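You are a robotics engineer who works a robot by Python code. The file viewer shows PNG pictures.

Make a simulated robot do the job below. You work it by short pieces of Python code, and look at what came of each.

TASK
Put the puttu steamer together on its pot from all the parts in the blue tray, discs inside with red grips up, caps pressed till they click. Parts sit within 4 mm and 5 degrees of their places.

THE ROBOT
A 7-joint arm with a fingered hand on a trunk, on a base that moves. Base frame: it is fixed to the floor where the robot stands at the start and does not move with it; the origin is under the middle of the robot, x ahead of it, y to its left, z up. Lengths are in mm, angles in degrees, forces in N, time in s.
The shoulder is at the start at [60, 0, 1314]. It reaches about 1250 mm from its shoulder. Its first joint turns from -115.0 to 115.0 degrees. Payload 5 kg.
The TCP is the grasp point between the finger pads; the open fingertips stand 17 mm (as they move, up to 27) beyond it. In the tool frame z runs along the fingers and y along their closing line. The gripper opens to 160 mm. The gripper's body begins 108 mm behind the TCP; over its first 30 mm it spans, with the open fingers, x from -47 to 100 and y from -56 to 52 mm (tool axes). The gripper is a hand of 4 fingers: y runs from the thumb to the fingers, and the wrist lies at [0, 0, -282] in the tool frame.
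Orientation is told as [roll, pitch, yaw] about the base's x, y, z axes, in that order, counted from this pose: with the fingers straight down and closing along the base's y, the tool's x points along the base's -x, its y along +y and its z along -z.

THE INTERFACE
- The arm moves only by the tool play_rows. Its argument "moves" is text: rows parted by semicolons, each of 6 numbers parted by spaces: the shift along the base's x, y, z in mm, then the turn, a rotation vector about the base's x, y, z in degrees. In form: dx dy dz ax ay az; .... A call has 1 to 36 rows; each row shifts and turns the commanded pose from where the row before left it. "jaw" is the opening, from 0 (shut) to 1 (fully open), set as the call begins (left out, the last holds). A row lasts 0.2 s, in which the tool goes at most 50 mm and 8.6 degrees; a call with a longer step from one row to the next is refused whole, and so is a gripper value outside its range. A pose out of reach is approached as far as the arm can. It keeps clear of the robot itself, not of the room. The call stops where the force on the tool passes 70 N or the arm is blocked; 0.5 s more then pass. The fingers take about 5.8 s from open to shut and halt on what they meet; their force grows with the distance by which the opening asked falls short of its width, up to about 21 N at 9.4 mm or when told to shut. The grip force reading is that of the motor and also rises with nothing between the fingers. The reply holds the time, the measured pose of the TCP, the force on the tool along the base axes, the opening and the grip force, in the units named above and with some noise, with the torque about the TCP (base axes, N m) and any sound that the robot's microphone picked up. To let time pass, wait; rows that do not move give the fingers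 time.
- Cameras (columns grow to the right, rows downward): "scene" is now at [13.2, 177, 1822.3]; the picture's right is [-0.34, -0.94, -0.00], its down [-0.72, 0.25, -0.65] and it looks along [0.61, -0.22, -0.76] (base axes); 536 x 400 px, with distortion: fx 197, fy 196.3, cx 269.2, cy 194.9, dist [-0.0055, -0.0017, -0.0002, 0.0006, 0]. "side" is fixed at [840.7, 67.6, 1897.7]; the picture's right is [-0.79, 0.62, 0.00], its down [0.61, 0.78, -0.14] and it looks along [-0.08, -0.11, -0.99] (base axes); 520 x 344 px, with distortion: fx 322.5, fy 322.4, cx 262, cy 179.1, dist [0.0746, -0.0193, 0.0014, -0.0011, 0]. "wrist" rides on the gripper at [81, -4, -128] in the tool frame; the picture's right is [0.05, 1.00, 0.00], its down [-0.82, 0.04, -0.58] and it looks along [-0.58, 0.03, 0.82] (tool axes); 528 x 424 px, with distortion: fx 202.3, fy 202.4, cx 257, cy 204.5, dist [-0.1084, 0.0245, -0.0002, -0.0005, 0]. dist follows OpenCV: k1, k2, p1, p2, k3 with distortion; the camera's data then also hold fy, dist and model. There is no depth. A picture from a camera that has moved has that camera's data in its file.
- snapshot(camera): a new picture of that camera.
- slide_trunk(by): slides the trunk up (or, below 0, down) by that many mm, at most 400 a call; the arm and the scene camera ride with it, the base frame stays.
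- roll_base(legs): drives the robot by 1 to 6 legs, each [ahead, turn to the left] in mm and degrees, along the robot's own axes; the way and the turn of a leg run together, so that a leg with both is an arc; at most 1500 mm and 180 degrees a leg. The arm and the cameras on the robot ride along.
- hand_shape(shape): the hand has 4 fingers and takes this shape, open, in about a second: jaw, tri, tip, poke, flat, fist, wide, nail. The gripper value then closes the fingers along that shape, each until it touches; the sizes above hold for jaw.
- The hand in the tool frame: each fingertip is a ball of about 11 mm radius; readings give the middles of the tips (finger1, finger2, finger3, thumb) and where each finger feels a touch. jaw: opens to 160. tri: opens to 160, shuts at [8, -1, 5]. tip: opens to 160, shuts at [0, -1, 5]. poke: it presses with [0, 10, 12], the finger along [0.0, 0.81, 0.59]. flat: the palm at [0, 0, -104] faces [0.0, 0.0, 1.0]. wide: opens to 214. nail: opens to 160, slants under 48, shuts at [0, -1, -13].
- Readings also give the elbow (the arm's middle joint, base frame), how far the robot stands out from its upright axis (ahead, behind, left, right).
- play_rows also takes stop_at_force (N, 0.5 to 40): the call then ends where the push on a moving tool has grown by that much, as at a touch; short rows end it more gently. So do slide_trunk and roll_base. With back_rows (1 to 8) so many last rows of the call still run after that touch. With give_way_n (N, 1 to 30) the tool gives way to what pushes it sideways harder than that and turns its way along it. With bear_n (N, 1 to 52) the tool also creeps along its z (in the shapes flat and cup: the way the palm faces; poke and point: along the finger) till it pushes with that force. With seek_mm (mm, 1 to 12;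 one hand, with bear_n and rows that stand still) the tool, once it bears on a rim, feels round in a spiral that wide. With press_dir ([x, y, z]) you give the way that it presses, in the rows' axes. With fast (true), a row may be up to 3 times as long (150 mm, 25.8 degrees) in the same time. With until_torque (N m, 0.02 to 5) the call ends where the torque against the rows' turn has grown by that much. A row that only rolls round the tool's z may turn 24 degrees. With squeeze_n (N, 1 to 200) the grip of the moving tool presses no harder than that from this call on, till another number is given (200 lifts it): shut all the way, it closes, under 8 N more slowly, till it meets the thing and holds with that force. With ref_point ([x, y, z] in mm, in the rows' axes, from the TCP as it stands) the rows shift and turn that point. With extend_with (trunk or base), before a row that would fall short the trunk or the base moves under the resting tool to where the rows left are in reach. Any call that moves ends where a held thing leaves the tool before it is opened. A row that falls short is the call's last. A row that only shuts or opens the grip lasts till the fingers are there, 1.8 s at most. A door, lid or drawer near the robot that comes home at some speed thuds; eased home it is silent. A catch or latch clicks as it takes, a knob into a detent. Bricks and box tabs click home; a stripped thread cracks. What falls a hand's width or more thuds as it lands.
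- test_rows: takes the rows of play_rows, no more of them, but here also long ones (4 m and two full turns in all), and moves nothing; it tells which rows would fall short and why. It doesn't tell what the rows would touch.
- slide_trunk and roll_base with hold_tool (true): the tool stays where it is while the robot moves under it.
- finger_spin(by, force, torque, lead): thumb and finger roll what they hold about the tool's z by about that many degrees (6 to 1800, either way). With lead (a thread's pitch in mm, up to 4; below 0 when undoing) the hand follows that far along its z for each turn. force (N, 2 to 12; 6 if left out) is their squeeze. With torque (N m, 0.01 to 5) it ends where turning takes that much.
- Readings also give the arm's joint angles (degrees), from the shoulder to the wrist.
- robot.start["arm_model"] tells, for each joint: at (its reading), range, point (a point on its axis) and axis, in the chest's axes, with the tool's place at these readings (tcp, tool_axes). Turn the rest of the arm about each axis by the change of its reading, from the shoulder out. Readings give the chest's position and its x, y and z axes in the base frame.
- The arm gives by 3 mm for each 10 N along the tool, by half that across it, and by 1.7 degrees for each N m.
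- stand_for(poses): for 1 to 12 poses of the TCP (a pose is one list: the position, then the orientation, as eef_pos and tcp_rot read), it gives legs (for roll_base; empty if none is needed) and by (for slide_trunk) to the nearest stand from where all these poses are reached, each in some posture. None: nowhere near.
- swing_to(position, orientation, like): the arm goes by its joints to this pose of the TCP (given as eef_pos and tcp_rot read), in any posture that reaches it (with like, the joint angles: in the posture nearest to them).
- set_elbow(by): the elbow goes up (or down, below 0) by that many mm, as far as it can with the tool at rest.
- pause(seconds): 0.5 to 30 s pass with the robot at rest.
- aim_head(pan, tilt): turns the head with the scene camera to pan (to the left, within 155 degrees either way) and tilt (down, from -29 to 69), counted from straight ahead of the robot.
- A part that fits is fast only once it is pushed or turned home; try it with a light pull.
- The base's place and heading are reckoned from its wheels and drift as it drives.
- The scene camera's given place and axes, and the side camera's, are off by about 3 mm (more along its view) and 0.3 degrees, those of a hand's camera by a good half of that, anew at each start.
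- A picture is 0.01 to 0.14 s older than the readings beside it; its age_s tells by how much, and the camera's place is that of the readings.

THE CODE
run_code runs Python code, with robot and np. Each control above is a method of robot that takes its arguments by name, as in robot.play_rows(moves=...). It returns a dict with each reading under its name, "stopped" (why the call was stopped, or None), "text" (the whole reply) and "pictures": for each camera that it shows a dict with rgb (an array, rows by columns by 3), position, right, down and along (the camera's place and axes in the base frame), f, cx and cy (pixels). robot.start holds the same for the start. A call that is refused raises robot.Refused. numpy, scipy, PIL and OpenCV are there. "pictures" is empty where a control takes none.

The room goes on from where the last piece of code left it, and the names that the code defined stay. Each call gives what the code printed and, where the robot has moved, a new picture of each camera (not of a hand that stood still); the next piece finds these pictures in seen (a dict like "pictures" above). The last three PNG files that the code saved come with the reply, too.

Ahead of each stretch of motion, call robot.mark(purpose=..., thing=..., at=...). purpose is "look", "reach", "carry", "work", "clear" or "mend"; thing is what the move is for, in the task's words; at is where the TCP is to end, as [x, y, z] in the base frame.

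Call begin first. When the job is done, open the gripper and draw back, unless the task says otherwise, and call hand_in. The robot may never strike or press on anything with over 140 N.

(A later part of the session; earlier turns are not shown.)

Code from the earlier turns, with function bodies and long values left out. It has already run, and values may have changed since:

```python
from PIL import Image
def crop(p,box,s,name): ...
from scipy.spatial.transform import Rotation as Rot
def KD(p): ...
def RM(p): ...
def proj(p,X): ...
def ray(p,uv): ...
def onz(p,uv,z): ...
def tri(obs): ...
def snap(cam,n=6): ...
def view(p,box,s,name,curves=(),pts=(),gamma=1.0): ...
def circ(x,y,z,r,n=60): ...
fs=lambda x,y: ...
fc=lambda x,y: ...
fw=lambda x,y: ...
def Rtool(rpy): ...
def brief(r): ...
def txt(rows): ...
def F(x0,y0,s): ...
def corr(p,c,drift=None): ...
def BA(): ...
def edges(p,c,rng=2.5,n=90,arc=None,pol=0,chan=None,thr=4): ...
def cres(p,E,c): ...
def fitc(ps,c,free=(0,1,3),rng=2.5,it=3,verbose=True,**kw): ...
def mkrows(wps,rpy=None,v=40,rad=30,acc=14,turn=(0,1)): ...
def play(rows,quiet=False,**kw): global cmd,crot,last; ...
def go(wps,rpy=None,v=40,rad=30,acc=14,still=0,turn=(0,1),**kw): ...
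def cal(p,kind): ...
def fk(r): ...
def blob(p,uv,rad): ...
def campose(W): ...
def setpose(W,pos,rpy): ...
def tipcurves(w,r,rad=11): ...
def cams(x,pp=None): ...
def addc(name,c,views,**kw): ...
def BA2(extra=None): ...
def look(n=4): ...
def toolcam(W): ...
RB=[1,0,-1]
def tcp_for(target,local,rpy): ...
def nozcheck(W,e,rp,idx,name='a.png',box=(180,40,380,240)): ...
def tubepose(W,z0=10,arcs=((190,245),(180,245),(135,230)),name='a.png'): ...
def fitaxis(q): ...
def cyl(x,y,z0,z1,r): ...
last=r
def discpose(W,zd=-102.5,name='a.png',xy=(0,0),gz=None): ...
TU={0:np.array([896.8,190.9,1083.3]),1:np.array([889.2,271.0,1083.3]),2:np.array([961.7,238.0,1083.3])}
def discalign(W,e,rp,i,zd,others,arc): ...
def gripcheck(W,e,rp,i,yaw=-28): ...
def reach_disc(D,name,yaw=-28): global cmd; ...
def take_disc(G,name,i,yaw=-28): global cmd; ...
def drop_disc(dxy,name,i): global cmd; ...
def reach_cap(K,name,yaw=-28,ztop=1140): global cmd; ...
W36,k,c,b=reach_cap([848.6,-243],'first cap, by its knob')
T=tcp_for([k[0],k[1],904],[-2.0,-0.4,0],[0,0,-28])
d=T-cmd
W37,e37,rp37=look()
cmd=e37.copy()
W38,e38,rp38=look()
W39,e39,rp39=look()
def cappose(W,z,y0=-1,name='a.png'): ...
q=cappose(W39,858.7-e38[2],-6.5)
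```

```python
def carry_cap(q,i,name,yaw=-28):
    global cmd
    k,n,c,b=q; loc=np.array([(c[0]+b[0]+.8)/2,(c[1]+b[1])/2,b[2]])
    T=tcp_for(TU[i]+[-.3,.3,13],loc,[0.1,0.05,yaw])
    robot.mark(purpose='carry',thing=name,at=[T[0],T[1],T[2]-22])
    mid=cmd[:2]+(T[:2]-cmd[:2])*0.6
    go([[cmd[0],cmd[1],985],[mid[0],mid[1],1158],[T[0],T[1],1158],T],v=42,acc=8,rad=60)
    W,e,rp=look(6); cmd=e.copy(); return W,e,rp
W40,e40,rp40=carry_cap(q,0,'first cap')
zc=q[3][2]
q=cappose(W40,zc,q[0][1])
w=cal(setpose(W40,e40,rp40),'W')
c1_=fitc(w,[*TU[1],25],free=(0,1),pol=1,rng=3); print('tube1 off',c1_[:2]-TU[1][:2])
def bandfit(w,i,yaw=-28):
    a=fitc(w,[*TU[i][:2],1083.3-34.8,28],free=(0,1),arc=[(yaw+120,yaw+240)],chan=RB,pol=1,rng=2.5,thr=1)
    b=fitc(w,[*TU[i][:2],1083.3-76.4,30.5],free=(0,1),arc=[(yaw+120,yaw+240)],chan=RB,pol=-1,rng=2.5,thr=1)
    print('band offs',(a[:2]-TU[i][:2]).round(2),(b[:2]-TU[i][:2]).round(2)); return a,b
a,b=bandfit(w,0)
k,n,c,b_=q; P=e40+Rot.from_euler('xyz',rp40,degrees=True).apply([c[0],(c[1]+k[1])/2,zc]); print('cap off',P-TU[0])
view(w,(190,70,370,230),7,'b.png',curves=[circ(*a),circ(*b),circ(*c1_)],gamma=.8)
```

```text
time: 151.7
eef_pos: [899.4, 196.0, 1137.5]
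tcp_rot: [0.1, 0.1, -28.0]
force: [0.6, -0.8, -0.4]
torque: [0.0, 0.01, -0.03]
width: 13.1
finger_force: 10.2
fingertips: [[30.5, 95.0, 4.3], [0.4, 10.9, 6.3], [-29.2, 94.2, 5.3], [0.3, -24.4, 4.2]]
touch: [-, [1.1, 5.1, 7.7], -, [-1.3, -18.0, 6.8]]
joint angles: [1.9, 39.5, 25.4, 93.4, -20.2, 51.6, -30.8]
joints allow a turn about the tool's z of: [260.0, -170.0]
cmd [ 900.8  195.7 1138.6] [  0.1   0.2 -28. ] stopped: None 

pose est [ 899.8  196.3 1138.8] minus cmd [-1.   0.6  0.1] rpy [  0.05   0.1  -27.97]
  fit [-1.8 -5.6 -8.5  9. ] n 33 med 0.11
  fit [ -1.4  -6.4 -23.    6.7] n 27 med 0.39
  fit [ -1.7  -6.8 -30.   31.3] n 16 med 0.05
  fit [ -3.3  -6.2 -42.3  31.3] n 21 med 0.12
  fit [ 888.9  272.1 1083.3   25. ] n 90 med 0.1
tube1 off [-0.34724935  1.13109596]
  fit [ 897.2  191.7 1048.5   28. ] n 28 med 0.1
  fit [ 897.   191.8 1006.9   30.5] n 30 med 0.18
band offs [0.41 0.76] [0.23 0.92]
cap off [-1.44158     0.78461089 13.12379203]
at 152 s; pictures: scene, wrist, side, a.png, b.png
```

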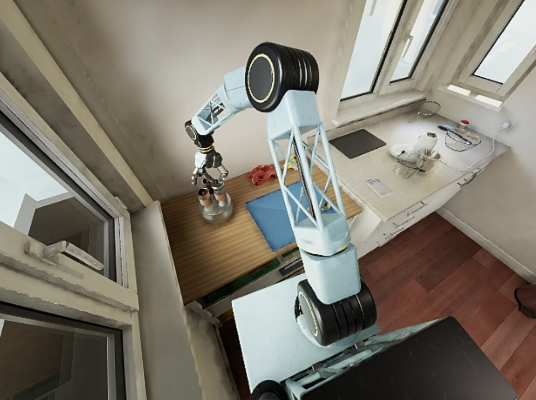

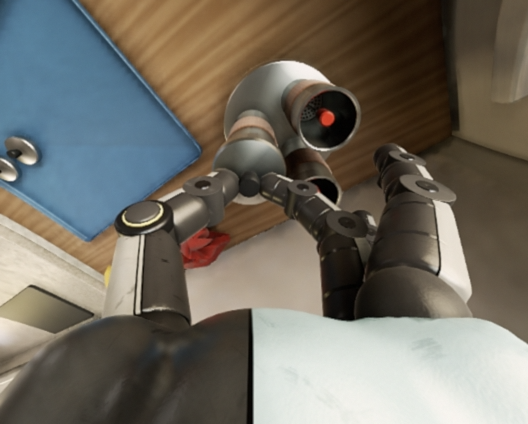

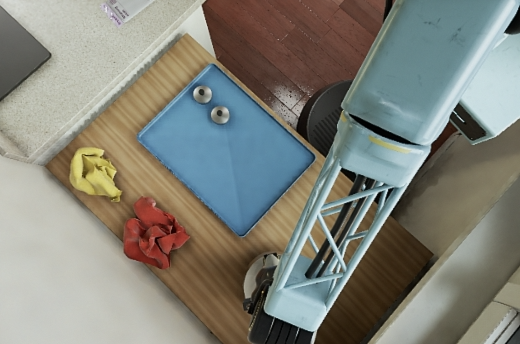

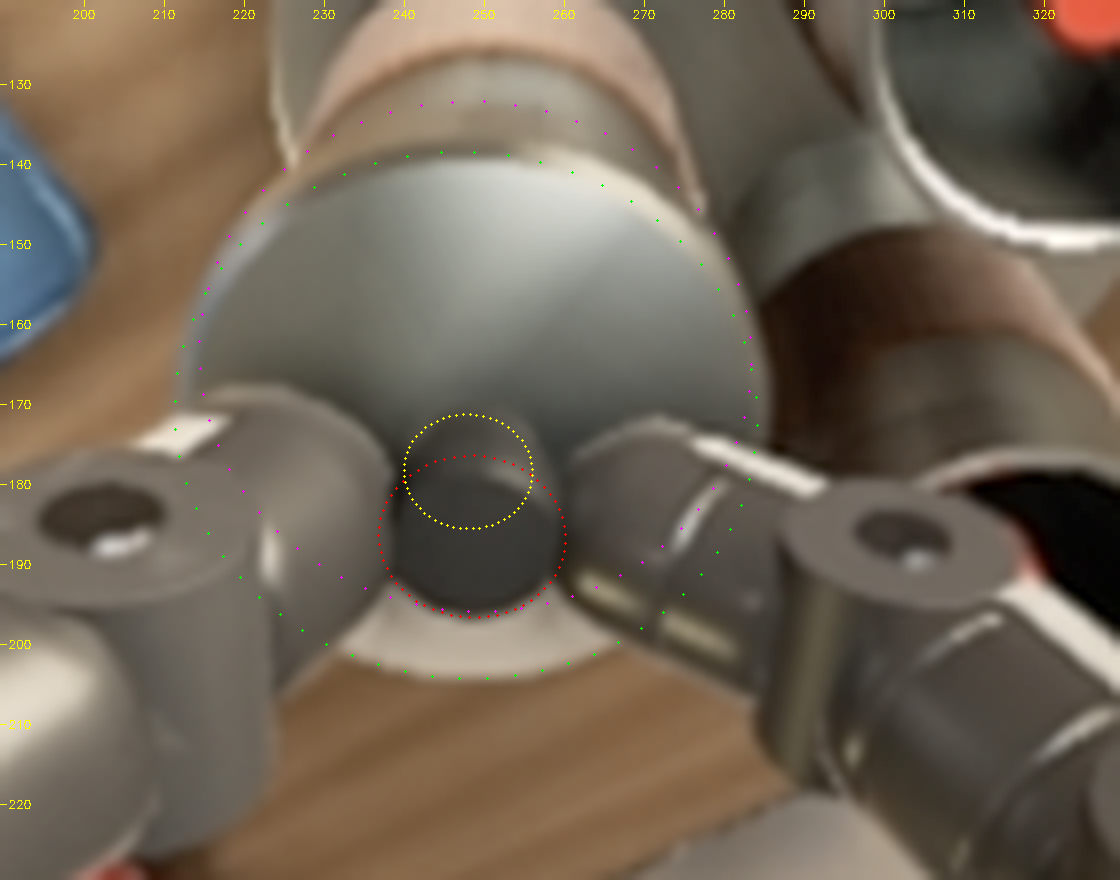

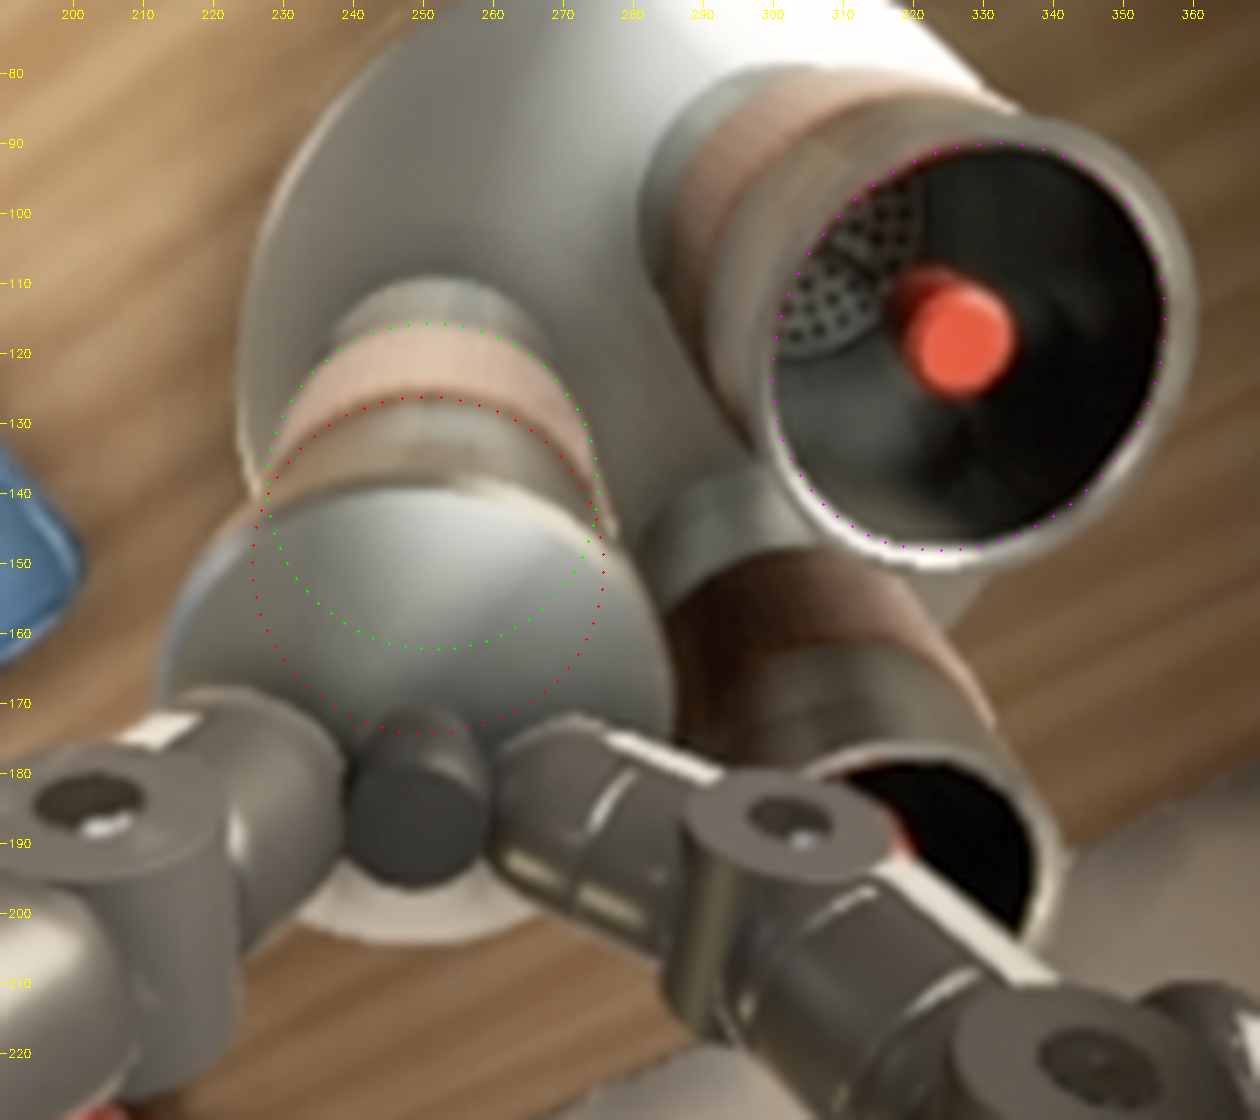

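```python
robot.mark(purpose='carry',thing='first cap',at=[cmd[0]+1.6,cmd[1]+.1,1116])
rows=[[0.8,0.05,-4,0,0,0]]*2+[[0,0,-2.5,0,0,0]]+[[0,0,-1.3,0,0,0]]*16
r=play(rows,stop_at_force=5)
W41,e41,rp41=look()
q=cappose(W41,zc,q[0][1]); print('cap bottom below rim',1083.3-(e41[2]+zc))
```

```text
time: 155.5
eef_pos: [903.0, 194.3, 1113.5]
tcp_rot: [0.3, 0.1, -28.1]
force: [0.4, -1.0, 0.9]
torque: [0.14, -0.07, -0.04]
width: 13.1
finger_force: 10.0
fingertips: [[30.5, 95.0, 4.3], [0.4, 10.9, 6.3], [-29.2, 94.2, 5.3], [0.4, -25.6, 4.9]]
touch: [-, [0.4, 6.1, 11.6], -, [-1.4, -16.3, 4.2]]
joint angles: [1.5, 41.2, 24.7, 93.7, -20.8, 49.5, -30.5]
joints allow a turn about the tool's z of: [260.0, -170.0]
heard: snap
stopped in row 17: the force on the tool changed by as much as was asked; the commanded pose now lies on the row's line, as far along as the tool got
cmd [ 903.   194.3 1113.5] [  0.1   0.2 -28. ] stopped: stopped in row 17: the force on the tool changed by as much as was asked; the commanded pose now lies on the row's line, as far along as the tool got 

pose est [ 902.5  195.6 1115. ] minus cmd [-0.5  1.3  1.5] rpy [  0.3    0.05 -28.02]
  fit [-1.8 -5.7 -8.5  9. ] n 33 med 0.13
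  fit [ -1.2  -6.2 -23.    6.7] n 27 med 0.22
  fit [ -1.5  -6.5 -30.   31.3] n 17 med 0.1
  fit [ -2.6  -6.7 -42.3  31.3] n 24 med 0.35
cap bottom below rim 10.635717390607851
at 156 s; pictures: scene, wrist, side, a.png
```

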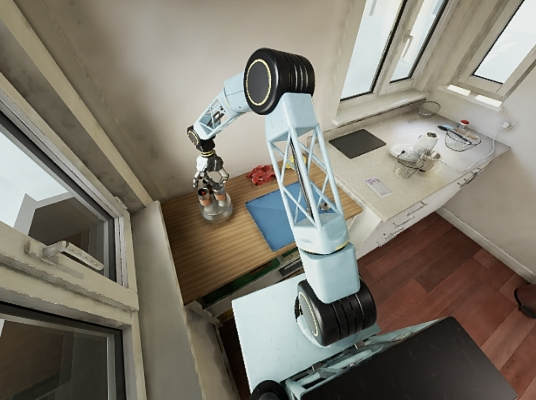

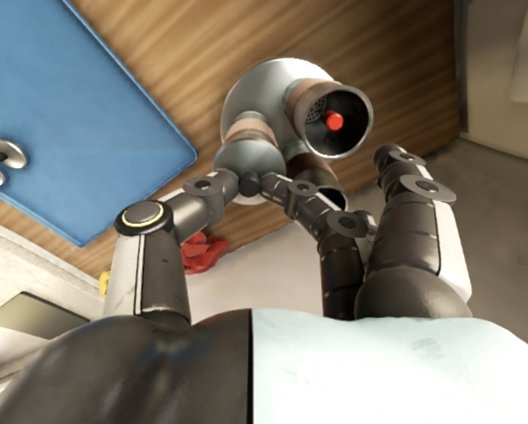

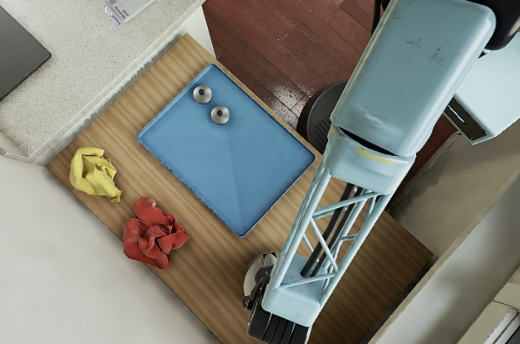

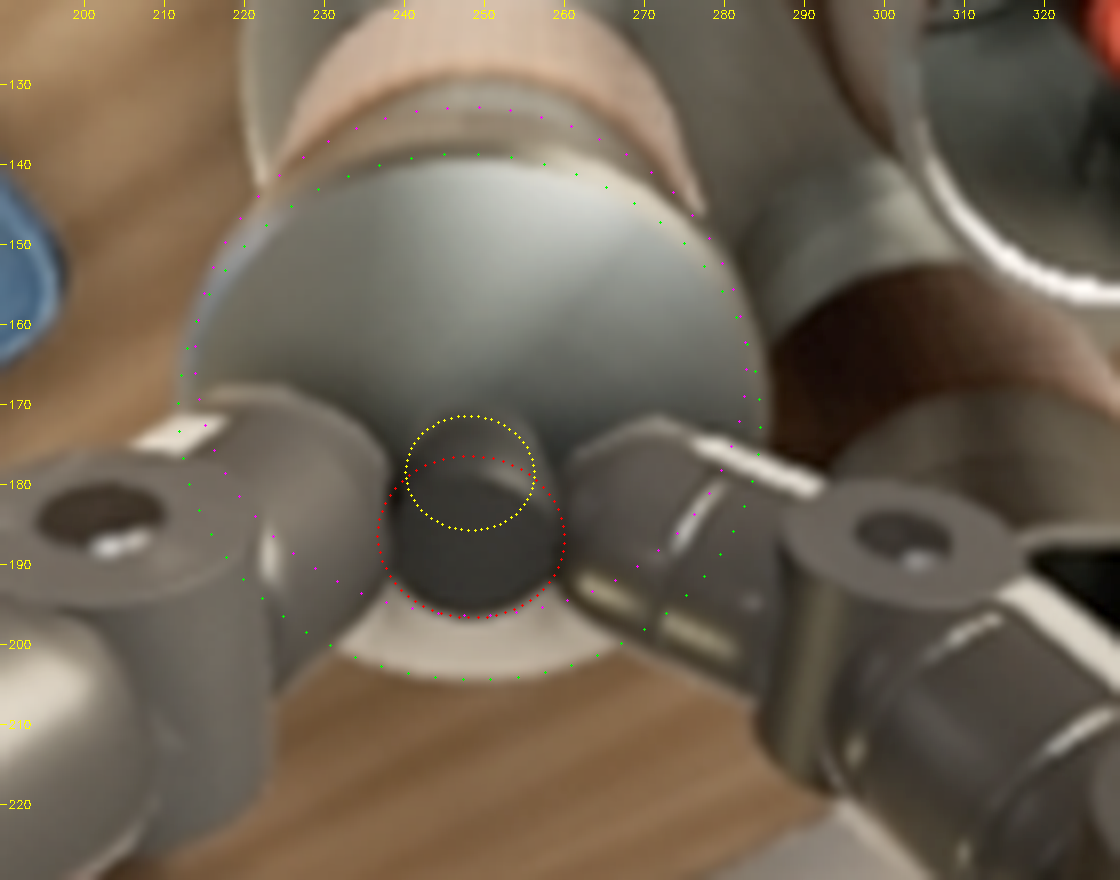

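```python
cmd=e41.copy()
robot.mark(purpose='work',thing='first cap',at=list(cmd))
r=play([[0,0,-1.2,0,0,0]]*3+[[0]*6]*2)
W42,e42,rp42=look()
r=play([[0,0,2.4,0,0,0]]*3+[[0]*6]*3)
W43,e43,rp43=look()
def bandz(W,z):
    t=toolcam(W); a=fitc(t,[-2,-6,z,28],free=(0,1),arc=[(130,230)],chan=RB,pol=1,rng=2.5,thr=1)
for W,e,rp in [(W41,e41,rp41),(W42,e42,rp42),(W43,e43,rp43)]:
    print('z',e[2].round(1)); bandz(W,-66.5); t=toolcam(W); fitc(t,[-1.8,-5.7,zc+33.8,9],free=(0,1),pol=1,rng=3,arc=[(-65,65)])
    fitc(t,[-46,61,1083.3-e[2],25],free=(0,1,2),pol=1,rng=4)
ims=[]
for W in (W41,W43):
    view(W,(200,90,310,210),6,'t.png',gamma=.8); ims.append(np.array(Image.open('t.png')))
Image.fromarray(np.hstack(ims)).save('t.png')
```

```text
time: 156.6
eef_pos: [902.8, 194.3, 1113.3]
tcp_rot: [0.3, -0.1, -28.2]
force: [1.8, -1.7, 10.1]
mean force: [1.15, -0.84, 9.49]
torque: [0.09, -0.03, -0.01]
width: 13.4
finger_force: 9.9
fingertips: [[30.5, 95.0, 4.3], [0.4, 10.9, 6.3], [-29.2, 94.2, 5.3], [0.4, -25.6, 4.9]]
touch: [-, [0.7, 5.8, 12.0], -, [-1.3, -18.4, 5.1]]
joint angles: [1.4, 41.2, 24.6, 93.8, -20.9, 49.3, -30.4]
joints allow a turn about the tool's z of: [260.0, -170.0]
cmd [ 902.5  195.6 1111.4] [  0.1   0.2 -28. ] stopped: None 

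pose est [ 902.4  195.4 1114.5] minus cmd [-0.1 -0.2  3.1] rpy [  0.27  -0.09 -28.06]
time: 157.9
eef_pos: [900.6, 196.9, 1116.4]
tcp_rot: [0.4, 0.1, -28.1]
force: [0.7, 0.4, -1.9]
mean force: [0.59, 0.74, -1.74]
torque: [0.16, -0.07, 0.0]
width: 12.6
finger_force: 9.5
fingertips: [[30.5, 95.0, 4.3], [0.4, 10.9, 6.3], [-29.2, 94.2, 5.3], [0.3, -25.0, 3.7]]
touch: [-, [0.1, 6.3, 10.0], -, [-0.5, -15.2, 3.7]]
joint angles: [1.6, 40.9, 24.7, 93.8, -20.6, 49.6, -30.6]
joints allow a turn about the tool's z of: [260.0, -170.0]
cmd [ 902.5  195.6 1118.6] [  0.1   0.2 -28. ] stopped: None 

pose est [ 901.6  196.  1117.8] minus cmd [-0.9  0.4 -0.8] rpy [  0.37   0.08 -28.01]
z 1115.0
  fit [ -2.7  -6.4 -66.5  28. ] n 25 med 0.1
  fit [-1.8 -5.7 -8.5  9. ] n 33 med 0.13
  fit [-47.3  60.6 -32.1  25. ] n 90 med 0.12
z 1114.5
  fit [ -2.7  -6.5 -66.5  28. ] n 25 med 0.1
  fit [-1.7 -5.9 -8.5  9. ] n 33 med 0.18
  fit [-47.2  60.6 -31.8  25. ] n 89 med 0.1
z 1117.8
  fit [ -2.4  -5.9 -66.5  28. ] n 25 med 0.08
  fit [-2.1 -5.3 -8.5  9. ] n 33 med 0.1
  fit [-46.5  60.7 -35.   25. ] n 90 med 0.1
at 158 s; pictures: scene, wrist, side, t.png
```

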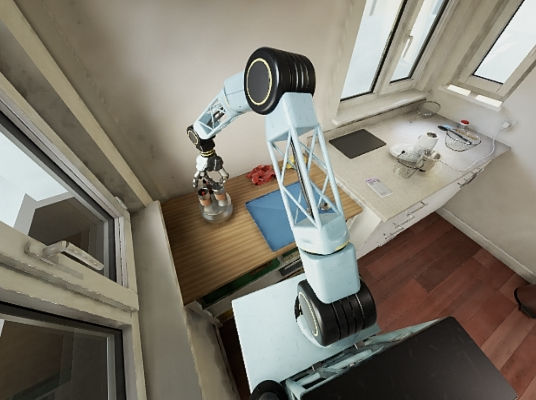

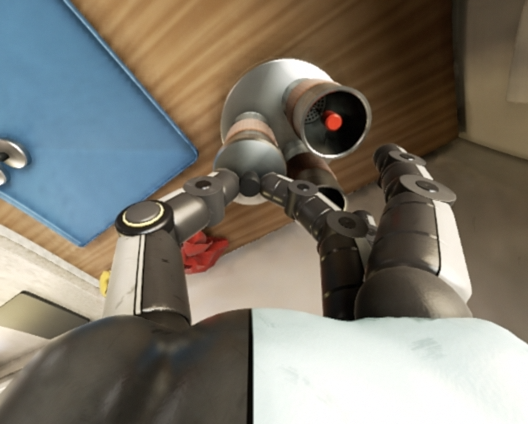

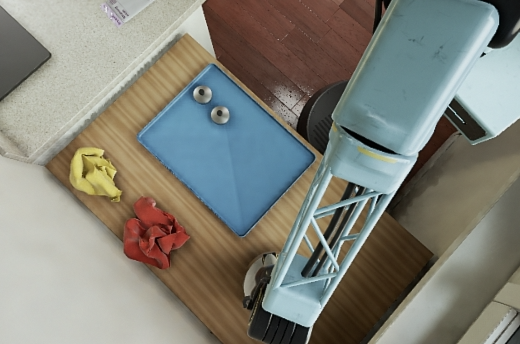

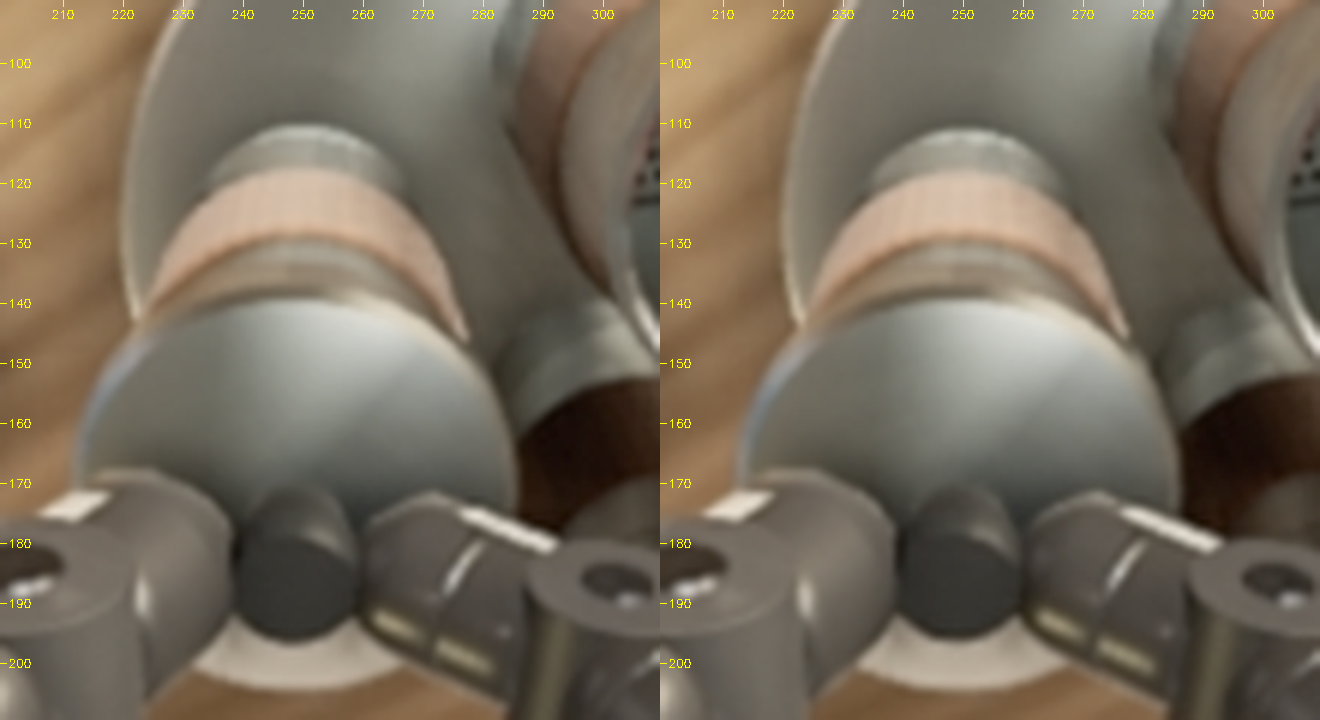

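```python
r=play([[0,0,-2.2,0,0,0]]*2+[[0,0,-1.0,0,0,0]])
robot.mark(purpose='clear',thing='first cap',at=[cmd[0],cmd[1],1160])
r=play([[0,0,2.2,0,0,0],[0]*6,[0]*6,[0]*6],jaw=0.24)
W44,e44,rp44=look(); cmd=(cmd+e44)/2
assert last['width']>30
def reach_cap(K,name,yaw=-28,ztop=1165):
    global cmd
    T=tcp_for([K[0],K[1],900],[-2,-0.7,0],[0,0,yaw])
    robot.mark(purpose='reach',thing=name,at=list(T))
    mid=cmd[:2]+(T[:2]-cmd[:2])*0.4
    go([[cmd[0],cmd[1],ztop],[mid[0],mid[1],ztop-8],[T[0],T[1],985],[T[0],T[1],926]],v=45,acc=10,rad=28)
    W,e,rp=look(); cmd=(e+cmd)/2
    w=cal(setpose(W,cmd,rp),'W')
    k=fitc(w,[K[0],K[1],892.5,9],free=(0,1),pol=1,rng=4,arc=[(yaw-95,yaw+95)])
    c=fitc(w,[k[0],k[1],871,31.3],free=(0,1),chan=RB,pol=-1,rng=4,arc=[(yaw-80,yaw+80)])
    view(w,(190,110,330,230),6,'a.png',curves=[circ(*k),circ(*c)],gamma=.8)
    return W,k,c
W45,k,c=reach_cap([725.3,-292.7],'second cap, by its knob')
s=cal(snap('side',6),'S'); view(s,(230,240,325,335),8,'b.png',curves=[circ(*TU[0][:2],1085,31.3),circ(*TU[0][:2],1106.5,9)])
```

```text
time: 158.8
eef_pos: [902.4, 194.2, 1114.1]
tcp_rot: [0.5, 0.0, -28.1]
force: [0.1, -0.1, 4.4]
torque: [0.18, -0.06, 0.0]
width: 12.7
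finger_force: 10.5
fingertips: [[30.5, 95.0, 4.3], [0.4, 10.9, 6.3], [-29.2, 94.2, 5.3], [0.3, -25.0, 3.7]]
touch: [-, [1.0, 6.5, 13.1], -, [0.4, -14.4, 3.6]]
joint angles: [1.6, 41.2, 24.6, 93.8, -20.7, 49.3, -30.6]
joints allow a turn about the tool's z of: [260.0, -170.0]
cmd [ 902.5  195.6 1113.2] [  0.1   0.2 -28. ] stopped: None 

time: 160.0
eef_pos: [902.3, 194.5, 1113.9]
tcp_rot: [0.1, 0.1, -28.1]
force: [0.1, 0.5, -0.4]
mean force: [-0.12, -0.39, 0.49]
torque: [0.03, 0.04, 0.01]
width: 41.2
finger_force: 0.1
fingertips: [[29.8, 113.9, -6.0], [-0.1, 27.1, 5.6], [-29.9, 113.4, -5.8], [-0.6, -35.8, 4.0]]
joint angles: [1.3, 41.2, 24.5, 93.6, -20.8, 49.8, -30.5]
joints allow a turn about the tool's z of: [260.0, -170.0]
cmd [ 902.5  195.6 1115.4] [  0.1   0.2 -28. ] stopped: None 

pose est [ 902.4  196.  1115.2] minus cmd [-0.1  0.4 -0.2] rpy [  0.15   0.06 -27.99]
time: 164.2
eef_pos: [725.8, -292.7, 924.5]
tcp_rot: [0.1, 0.1, -28.1]
force: [-1.2, 0.0, 0.3]
torque: [-0.02, 0.02, -0.03]
width: 38.5
finger_force: 0.0
fingertips: [[30.4, 123.9, -15.8], [0.4, 29.2, 6.2], [-30.1, 122.4, -12.5], [0.2, -31.9, 3.8]]
joint angles: [41.5, 47.7, 14.2, 113.2, -28.0, 22.6, -67.5]
joints allow a turn about the tool's z of: [320.0, -140.0]
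cmd [ 727.4 -293.   926. ] [  0.1   0.2 -28. ] stopped: None 

pose est [ 726.3 -292.9  925.6] minus cmd [-1.1  0.1 -0.4] rpy [  0.1    0.13 -27.98]
  fit [ 726.4 -292.5  892.5    9. ] n 48 med 0.19
  fit [ 726.5 -292.4  871.    31.3] n 40 med 0.2
at 164 s; pictures: scene, wrist, side, a.png, b.png
```

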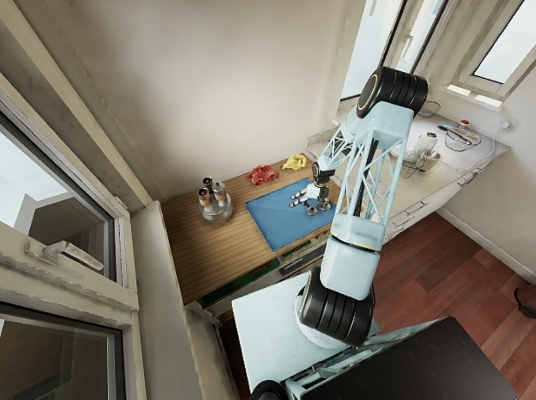

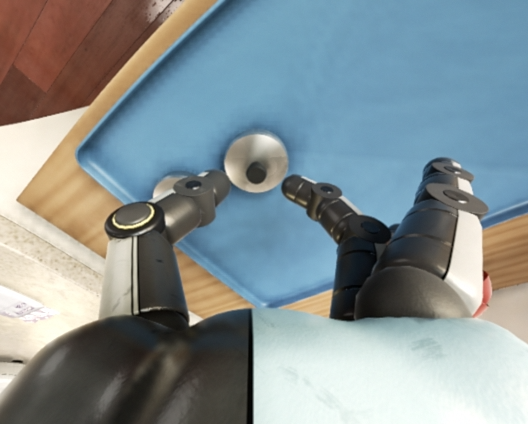

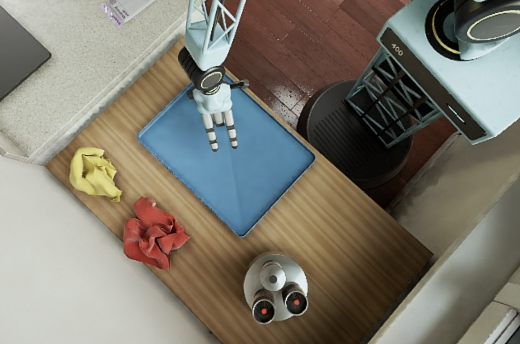

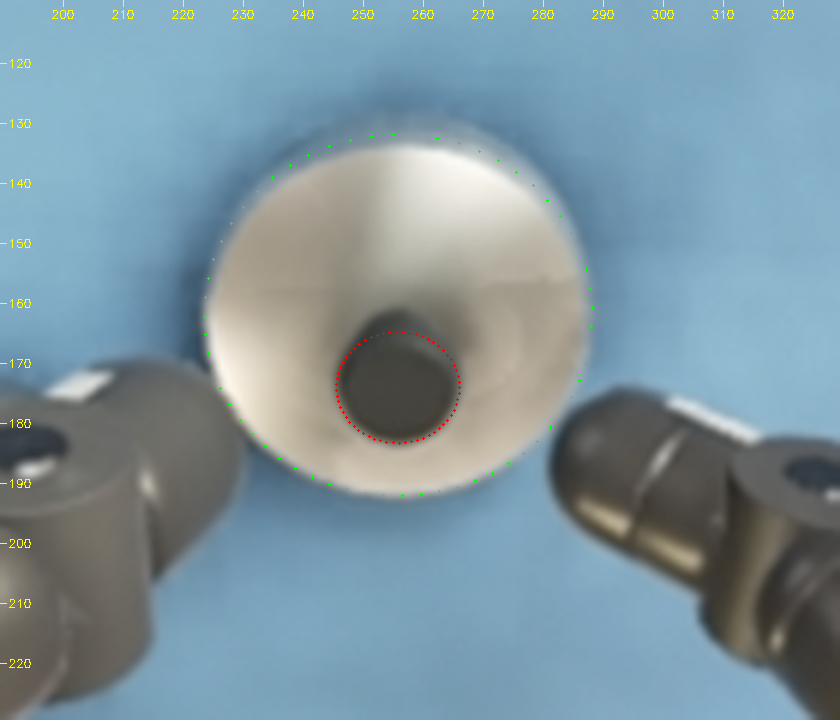

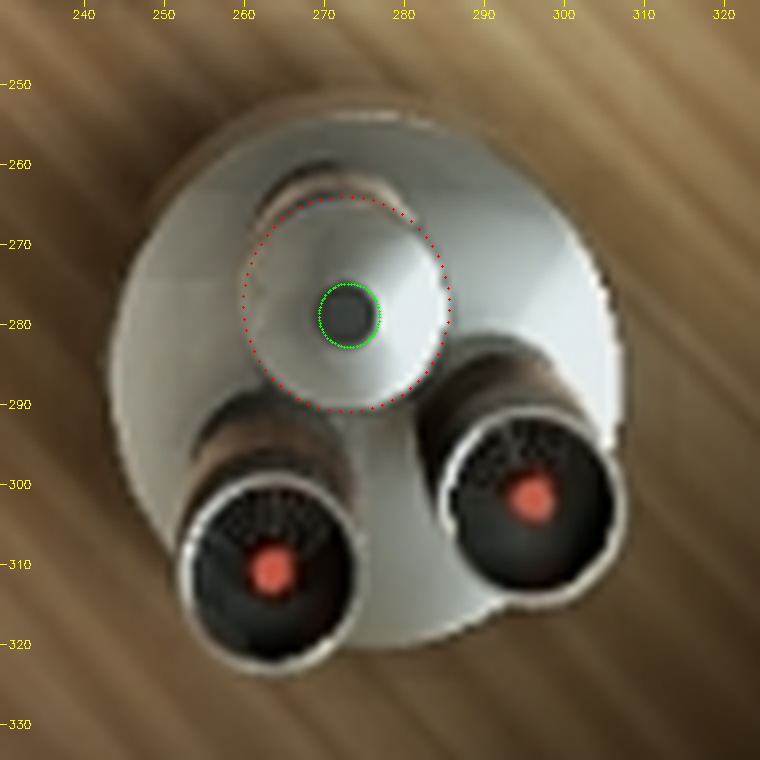

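```python
def take_cap(k,name):
    global cmd
    T=tcp_for([k[0],k[1],900.3],[-2.0,-0.8,0],[0,0,-28])
    robot.mark(purpose='reach',thing=name+', by its knob',at=list(T))
    d=T+[0,0,4]-cmd
    r=play([[*(d/5),0,0,0]]*5+[[0,0,-2,0,0,0]]*2,stop_at_force=3.0,jaw=0.155,quiet=True); print(r['stopped'])
    W0_,e0,rp=look()
    play([[0]*6]*2,jaw=0.0,squeeze_n=10)
    W,e,rp=look(); cmd=(cmd+e0)/2
    f=last['fingertips']; y0=(f[1][1]+f[3][1])/2+1
    return cappose(W,858.7-(e[2]+max(cmd[2],900.8))/2,y0)
q=take_cap(k,'second cap')
```

```text
None
pose est [ 728.  -294.   900.8] minus cmd [-0.6 -1.3  0.5] rpy [  0.04   0.09 -28.02]
time: 167.5
eef_pos: [727.2, -294.1, 899.8]
tcp_rot: [0.2, 0.1, -28.1]
force: [0.0, -0.8, 1.3]
mean force: [-0.08, 0.0, 0.81]
torque: [0.03, -0.01, -0.03]
width: 14.7
finger_force: 9.6
fingertips: [[30.4, 107.9, -2.9], [0.2, 18.0, 5.8], [-30.3, 109.8, -2.8], [-0.7, -18.5, 3.8]]
touch: [-, [-0.5, 11.7, 7.8], -, [0.2, -10.0, 4.1]]
joint angles: [40.4, 50.3, 12.9, 112.2, -28.7, 20.7, -66.8]
joints allow a turn about the tool's z of: [320.0, -140.0]
cmd [ 728.5 -292.7  900.3] [  0.1   0.2 -28. ] stopped: None 

pose est [ 727.8 -293.9  901.1] minus cmd [-0.7 -1.2  0.8] rpy [  0.12   0.08 -28.01]
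  fit [-0.6  1.1 -8.5  9. ] n 33 med 0.11
  fit [ -0.8   0.  -23.    6.7] n 30 med 0.29
  fit [ -0.4  -0.1 -30.   31.3] n 18 med 0.01
  fit [ -1.2   1.1 -42.3  31.3] n 26 med 0.2
at 168 s; pictures: scene, wrist, side, a.png
```

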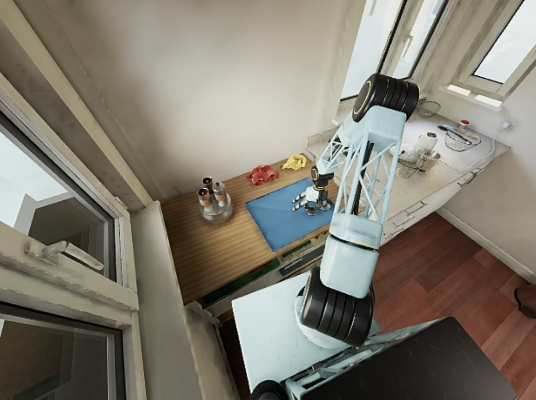

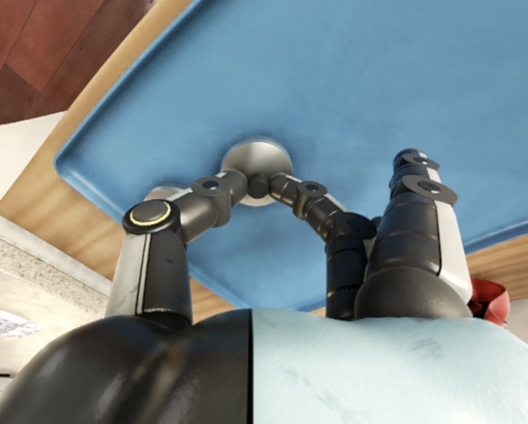

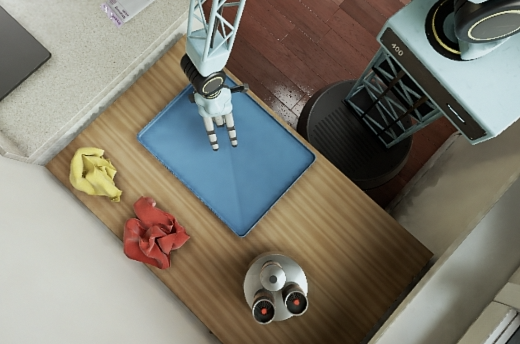

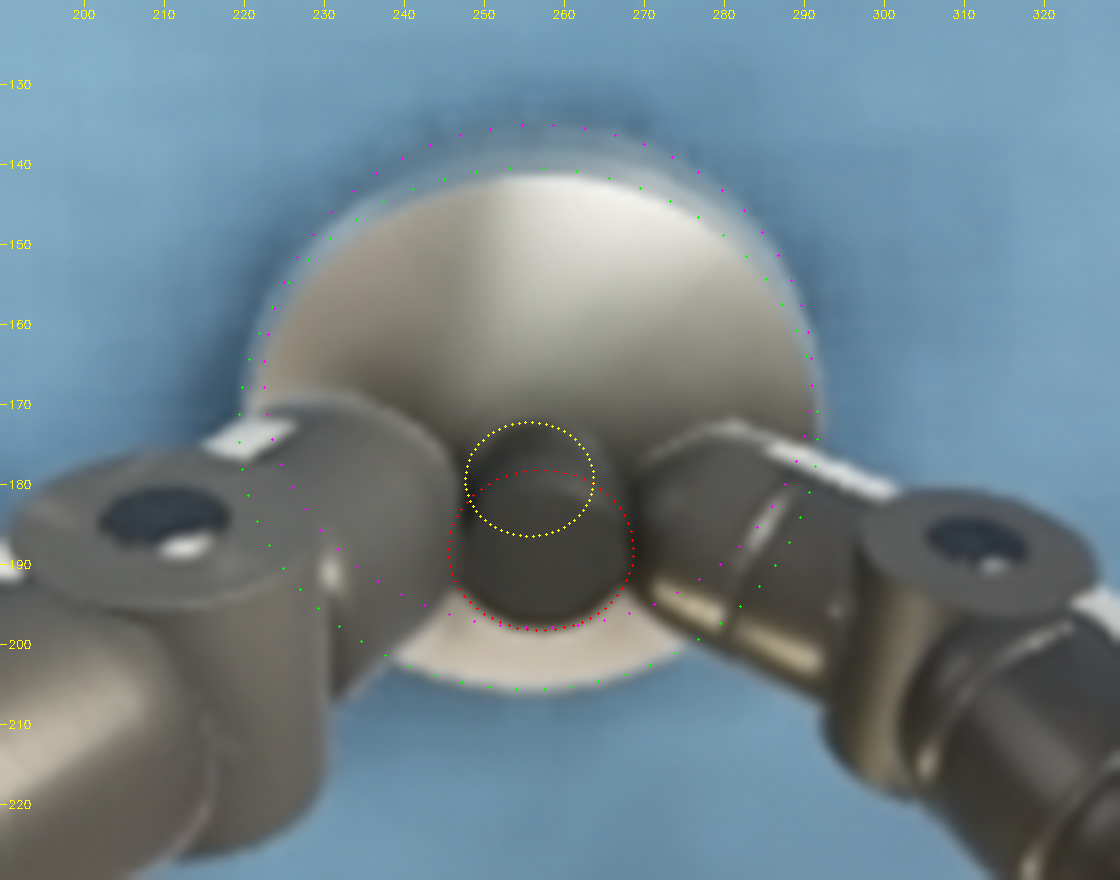

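```python
def carry_cap(q,i,name,yaw=-28):
    global cmd
    k,n,c,b=q; loc=np.array([(c[0]+b[0]+.8)/2,(c[1]+b[1])/2,b[2]])
    T=tcp_for(TU[i]+[0,.3,13],loc,[0.1,0.08,yaw])
    robot.mark(purpose='carry',thing=name,at=[T[0],T[1],T[2]-23])
    mid=cmd[:2]+(T[:2]-cmd[:2])*0.55
    go([[cmd[0],cmd[1],985],[mid[0],mid[1],1165],[T[0],T[1],1165],T],v=42,acc=7,rad=60)
    W,e,rp=look(6); cmd=e.copy(); return W,e,rp
def capalign(W,e,rp,q,i,others=()):
    zc=q[3][2]; q=cappose(W,zc,q[0][1]); w=cal(setpose(W,e,rp),'W'); cur=[]
    for j in others:
        c1_=fitc(w,[*TU[j],25],free=(0,1),pol=1,rng=3); print('open tube off',(c1_[:2]-TU[j][:2]).round(2)); cur.append(circ(*c1_))
    a,b=bandfit(w,i)
    k,n,c,b_=q; P=e+Rot.from_euler('xyz',rp,degrees=True).apply([c[0],(c[1]+k[1])/2,zc]); print('cap off',(P-TU[i]).round(2))
    view(w,(130,20,330,230),6,'b.png',curves=[circ(*a),circ(*b)]+cur,gamma=.8)
    return q
W46,e46,rp46=carry_cap(q,2,'second cap')
q=capalign(W46,e46,rp46,q,2,[1])
```

```text
time: 172.6
eef_pos: [960.5, 238.6, 1137.8]
tcp_rot: [0.0, 0.1, -28.1]
force: [-0.5, 0.1, -0.4]
torque: [0.01, 0.01, 0.03]
width: 14.7
finger_force: 10.2
fingertips: [[30.1, 94.9, 5.2], [0.2, 18.0, 5.8], [-30.2, 94.6, 4.8], [-0.7, -18.5, 3.8]]
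touch: [-, [-0.9, 10.9, 6.0], -, [-0.2, -10.1, 4.3]]
joint angles: [-2.9, 46.5, 23.9, 79.8, -20.1, 58.0, -31.0]
joints allow a turn about the tool's z of: [250.0, -160.0]
cmd [ 961.8  237.6 1138.6] [  0.1   0.2 -28. ] stopped: None 

pose est [ 961.5  238.5 1137.4] minus cmd [-0.4  0.9 -1.1] rpy [ -0.     0.09 -28.01]
  fit [-0.6  1.2 -8.5  9. ] n 33 med 0.11
  fit [ -0.8  -0.4 -23.    6.7] n 23 med 0.19
  fit [ -0.4  -0.2 -30.   31.3] n 17 med 0.03
  fit [ -1.8   0.1 -42.3  31.3] n 22 med 0.38
  fit [ 888.1  271.3 1083.3   25. ] n 72 med 0.1
open tube off [-1.13  0.3 ]
  fit [ 961.7  237.5 1048.5   28. ] n 29 med 0.12
  fit [ 962.6  238.2 1006.9   30.5] n 28 med 0.17
band offs [ 0.05 -0.5 ] [0.95 0.17]
cap off [-0.41  1.16 11.87]
at 173 s; pictures: scene, wrist, side, a.png, b.png
```

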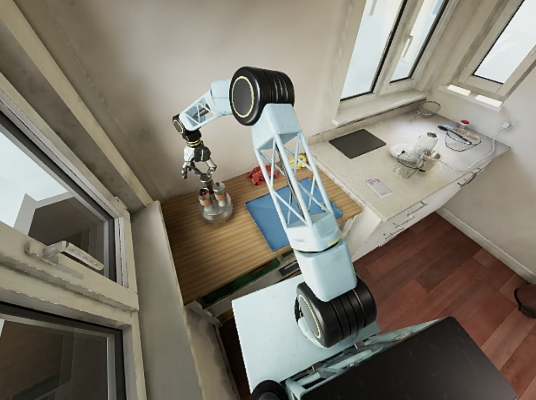

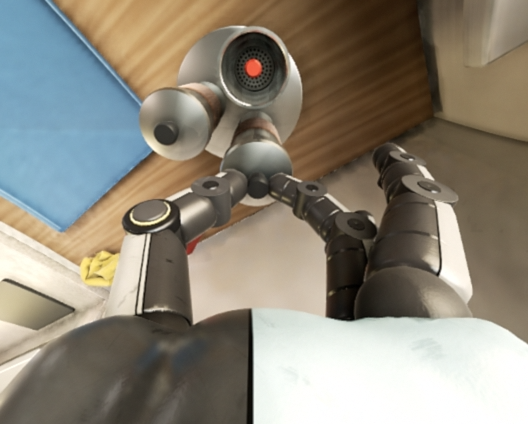

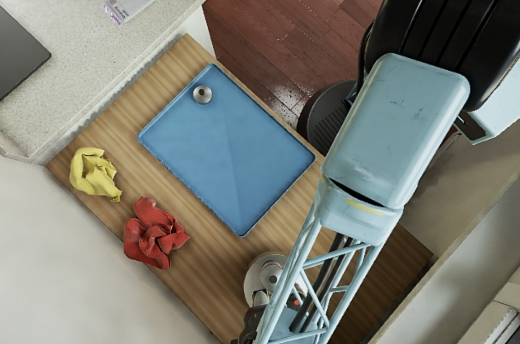

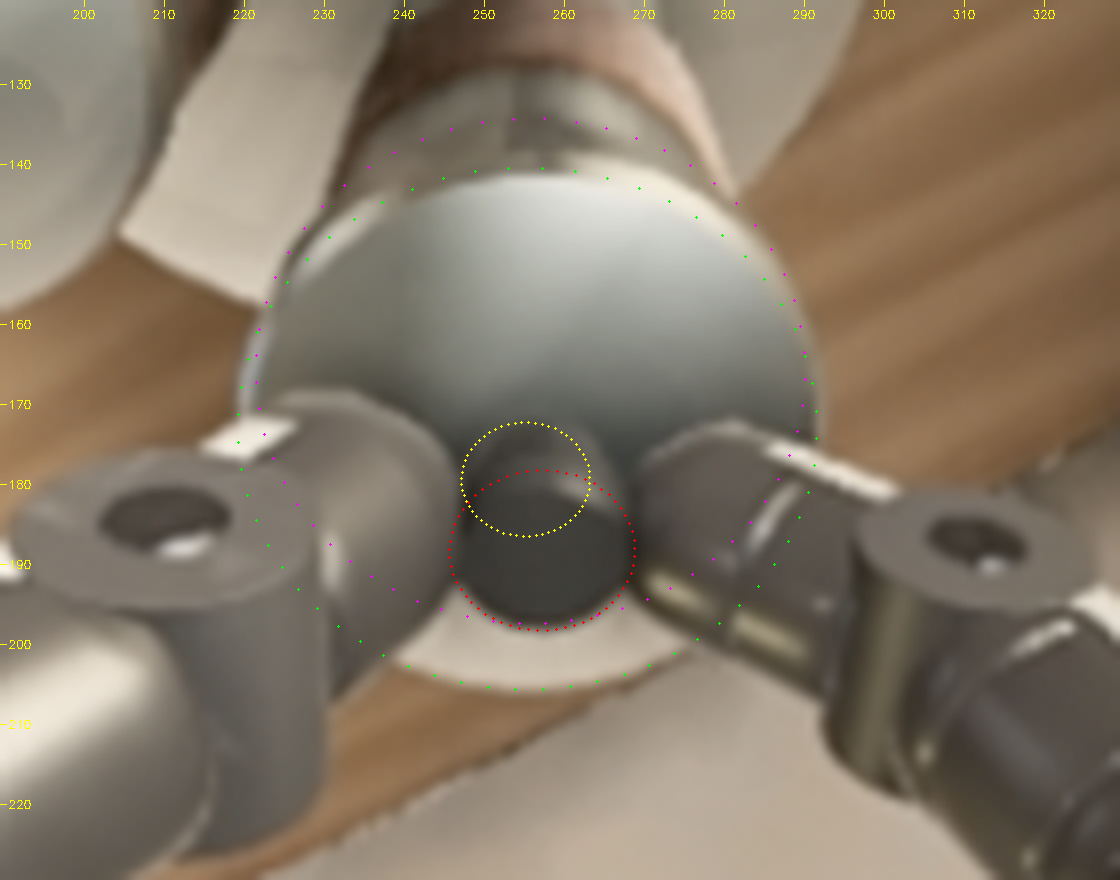

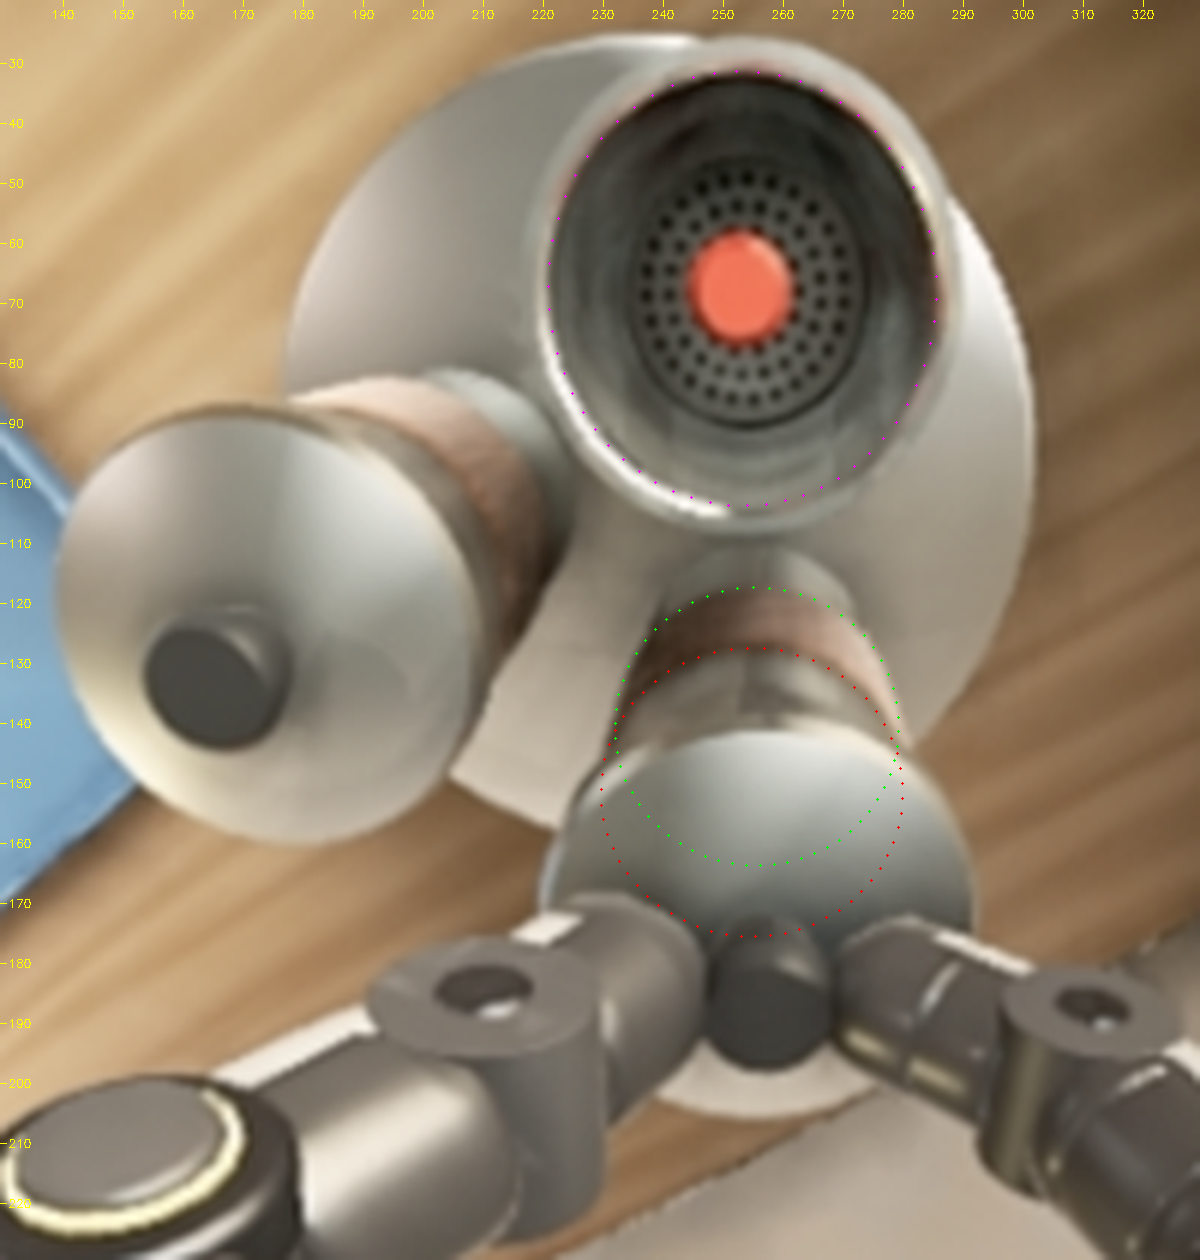

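```python
def press_cap(dxy,q,name):
    global cmd
    robot.mark(purpose='work',thing=name,at=[cmd[0]+dxy[0],cmd[1]+dxy[1],1114.5])
    rows=[[dxy[0]/2,dxy[1]/2,-4,0,0,0]]*2+[[0,0,-2,0,0,0]]+[[0,0,-1.3,0,0,0]]*16
    r=play(rows,stop_at_force=10)
    W,e,rp=look(); cmd=e.copy(); zc=q[3][2]
    cappose(W,zc,q[0][1]); print('cap bottom below rim',1083.3-(e[2]+zc), r.get('heard'))
    return W,e,rp,r
W47,e47,rp47,r=press_cap([0.1,-1.0],q,'second cap')
```

```text
time: 176.9
eef_pos: [962.5, 235.9, 1114.5]
tcp_rot: [0.3, 0.1, -28.1]
force: [0.5, -0.4, 3.1]
torque: [0.15, -0.06, -0.01]
width: 15.5
finger_force: 9.9
fingertips: [[30.1, 94.9, 5.2], [0.2, 18.0, 5.8], [-30.2, 94.6, 4.8], [-0.7, -18.5, 3.8]]
touch: [-, [-0.8, 12.6, 11.0], -, [0.9, -8.2, 2.4]]
joint angles: [-3.0, 47.8, 23.4, 80.3, -20.5, 55.9, -30.9]
joints allow a turn about the tool's z of: [250.0, -160.0]
heard: snap
stopped in row 19: the force on the tool changed by as much as was asked; the commanded pose now lies on the row's line, as far along as the tool got
cmd [ 962.5  235.9 1114.5] [  0.1   0.2 -28. ] stopped: stopped in row 19: the force on the tool changed by as much as was asked; the commanded pose now lies on the row's line, as far along as the tool got 

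pose est [ 963.5  236.9 1115.8] minus cmd [1.  1.  1.3] rpy [  0.28   0.07 -28.01]
  fit [-0.5  0.6 -8.5  9. ] n 33 med 0.1
  fit [ -0.6  -0.7 -23.    6.7] n 23 med 0.24
  fit [ -0.4   0.4 -30.   31.3] n 17 med 0.08
  fit [ -1.6   0.4 -42.3  31.3] n 22 med 0.27
cap bottom below rim 9.794791924619858 snap
at 177 s; pictures: scene, wrist, side, a.png
```

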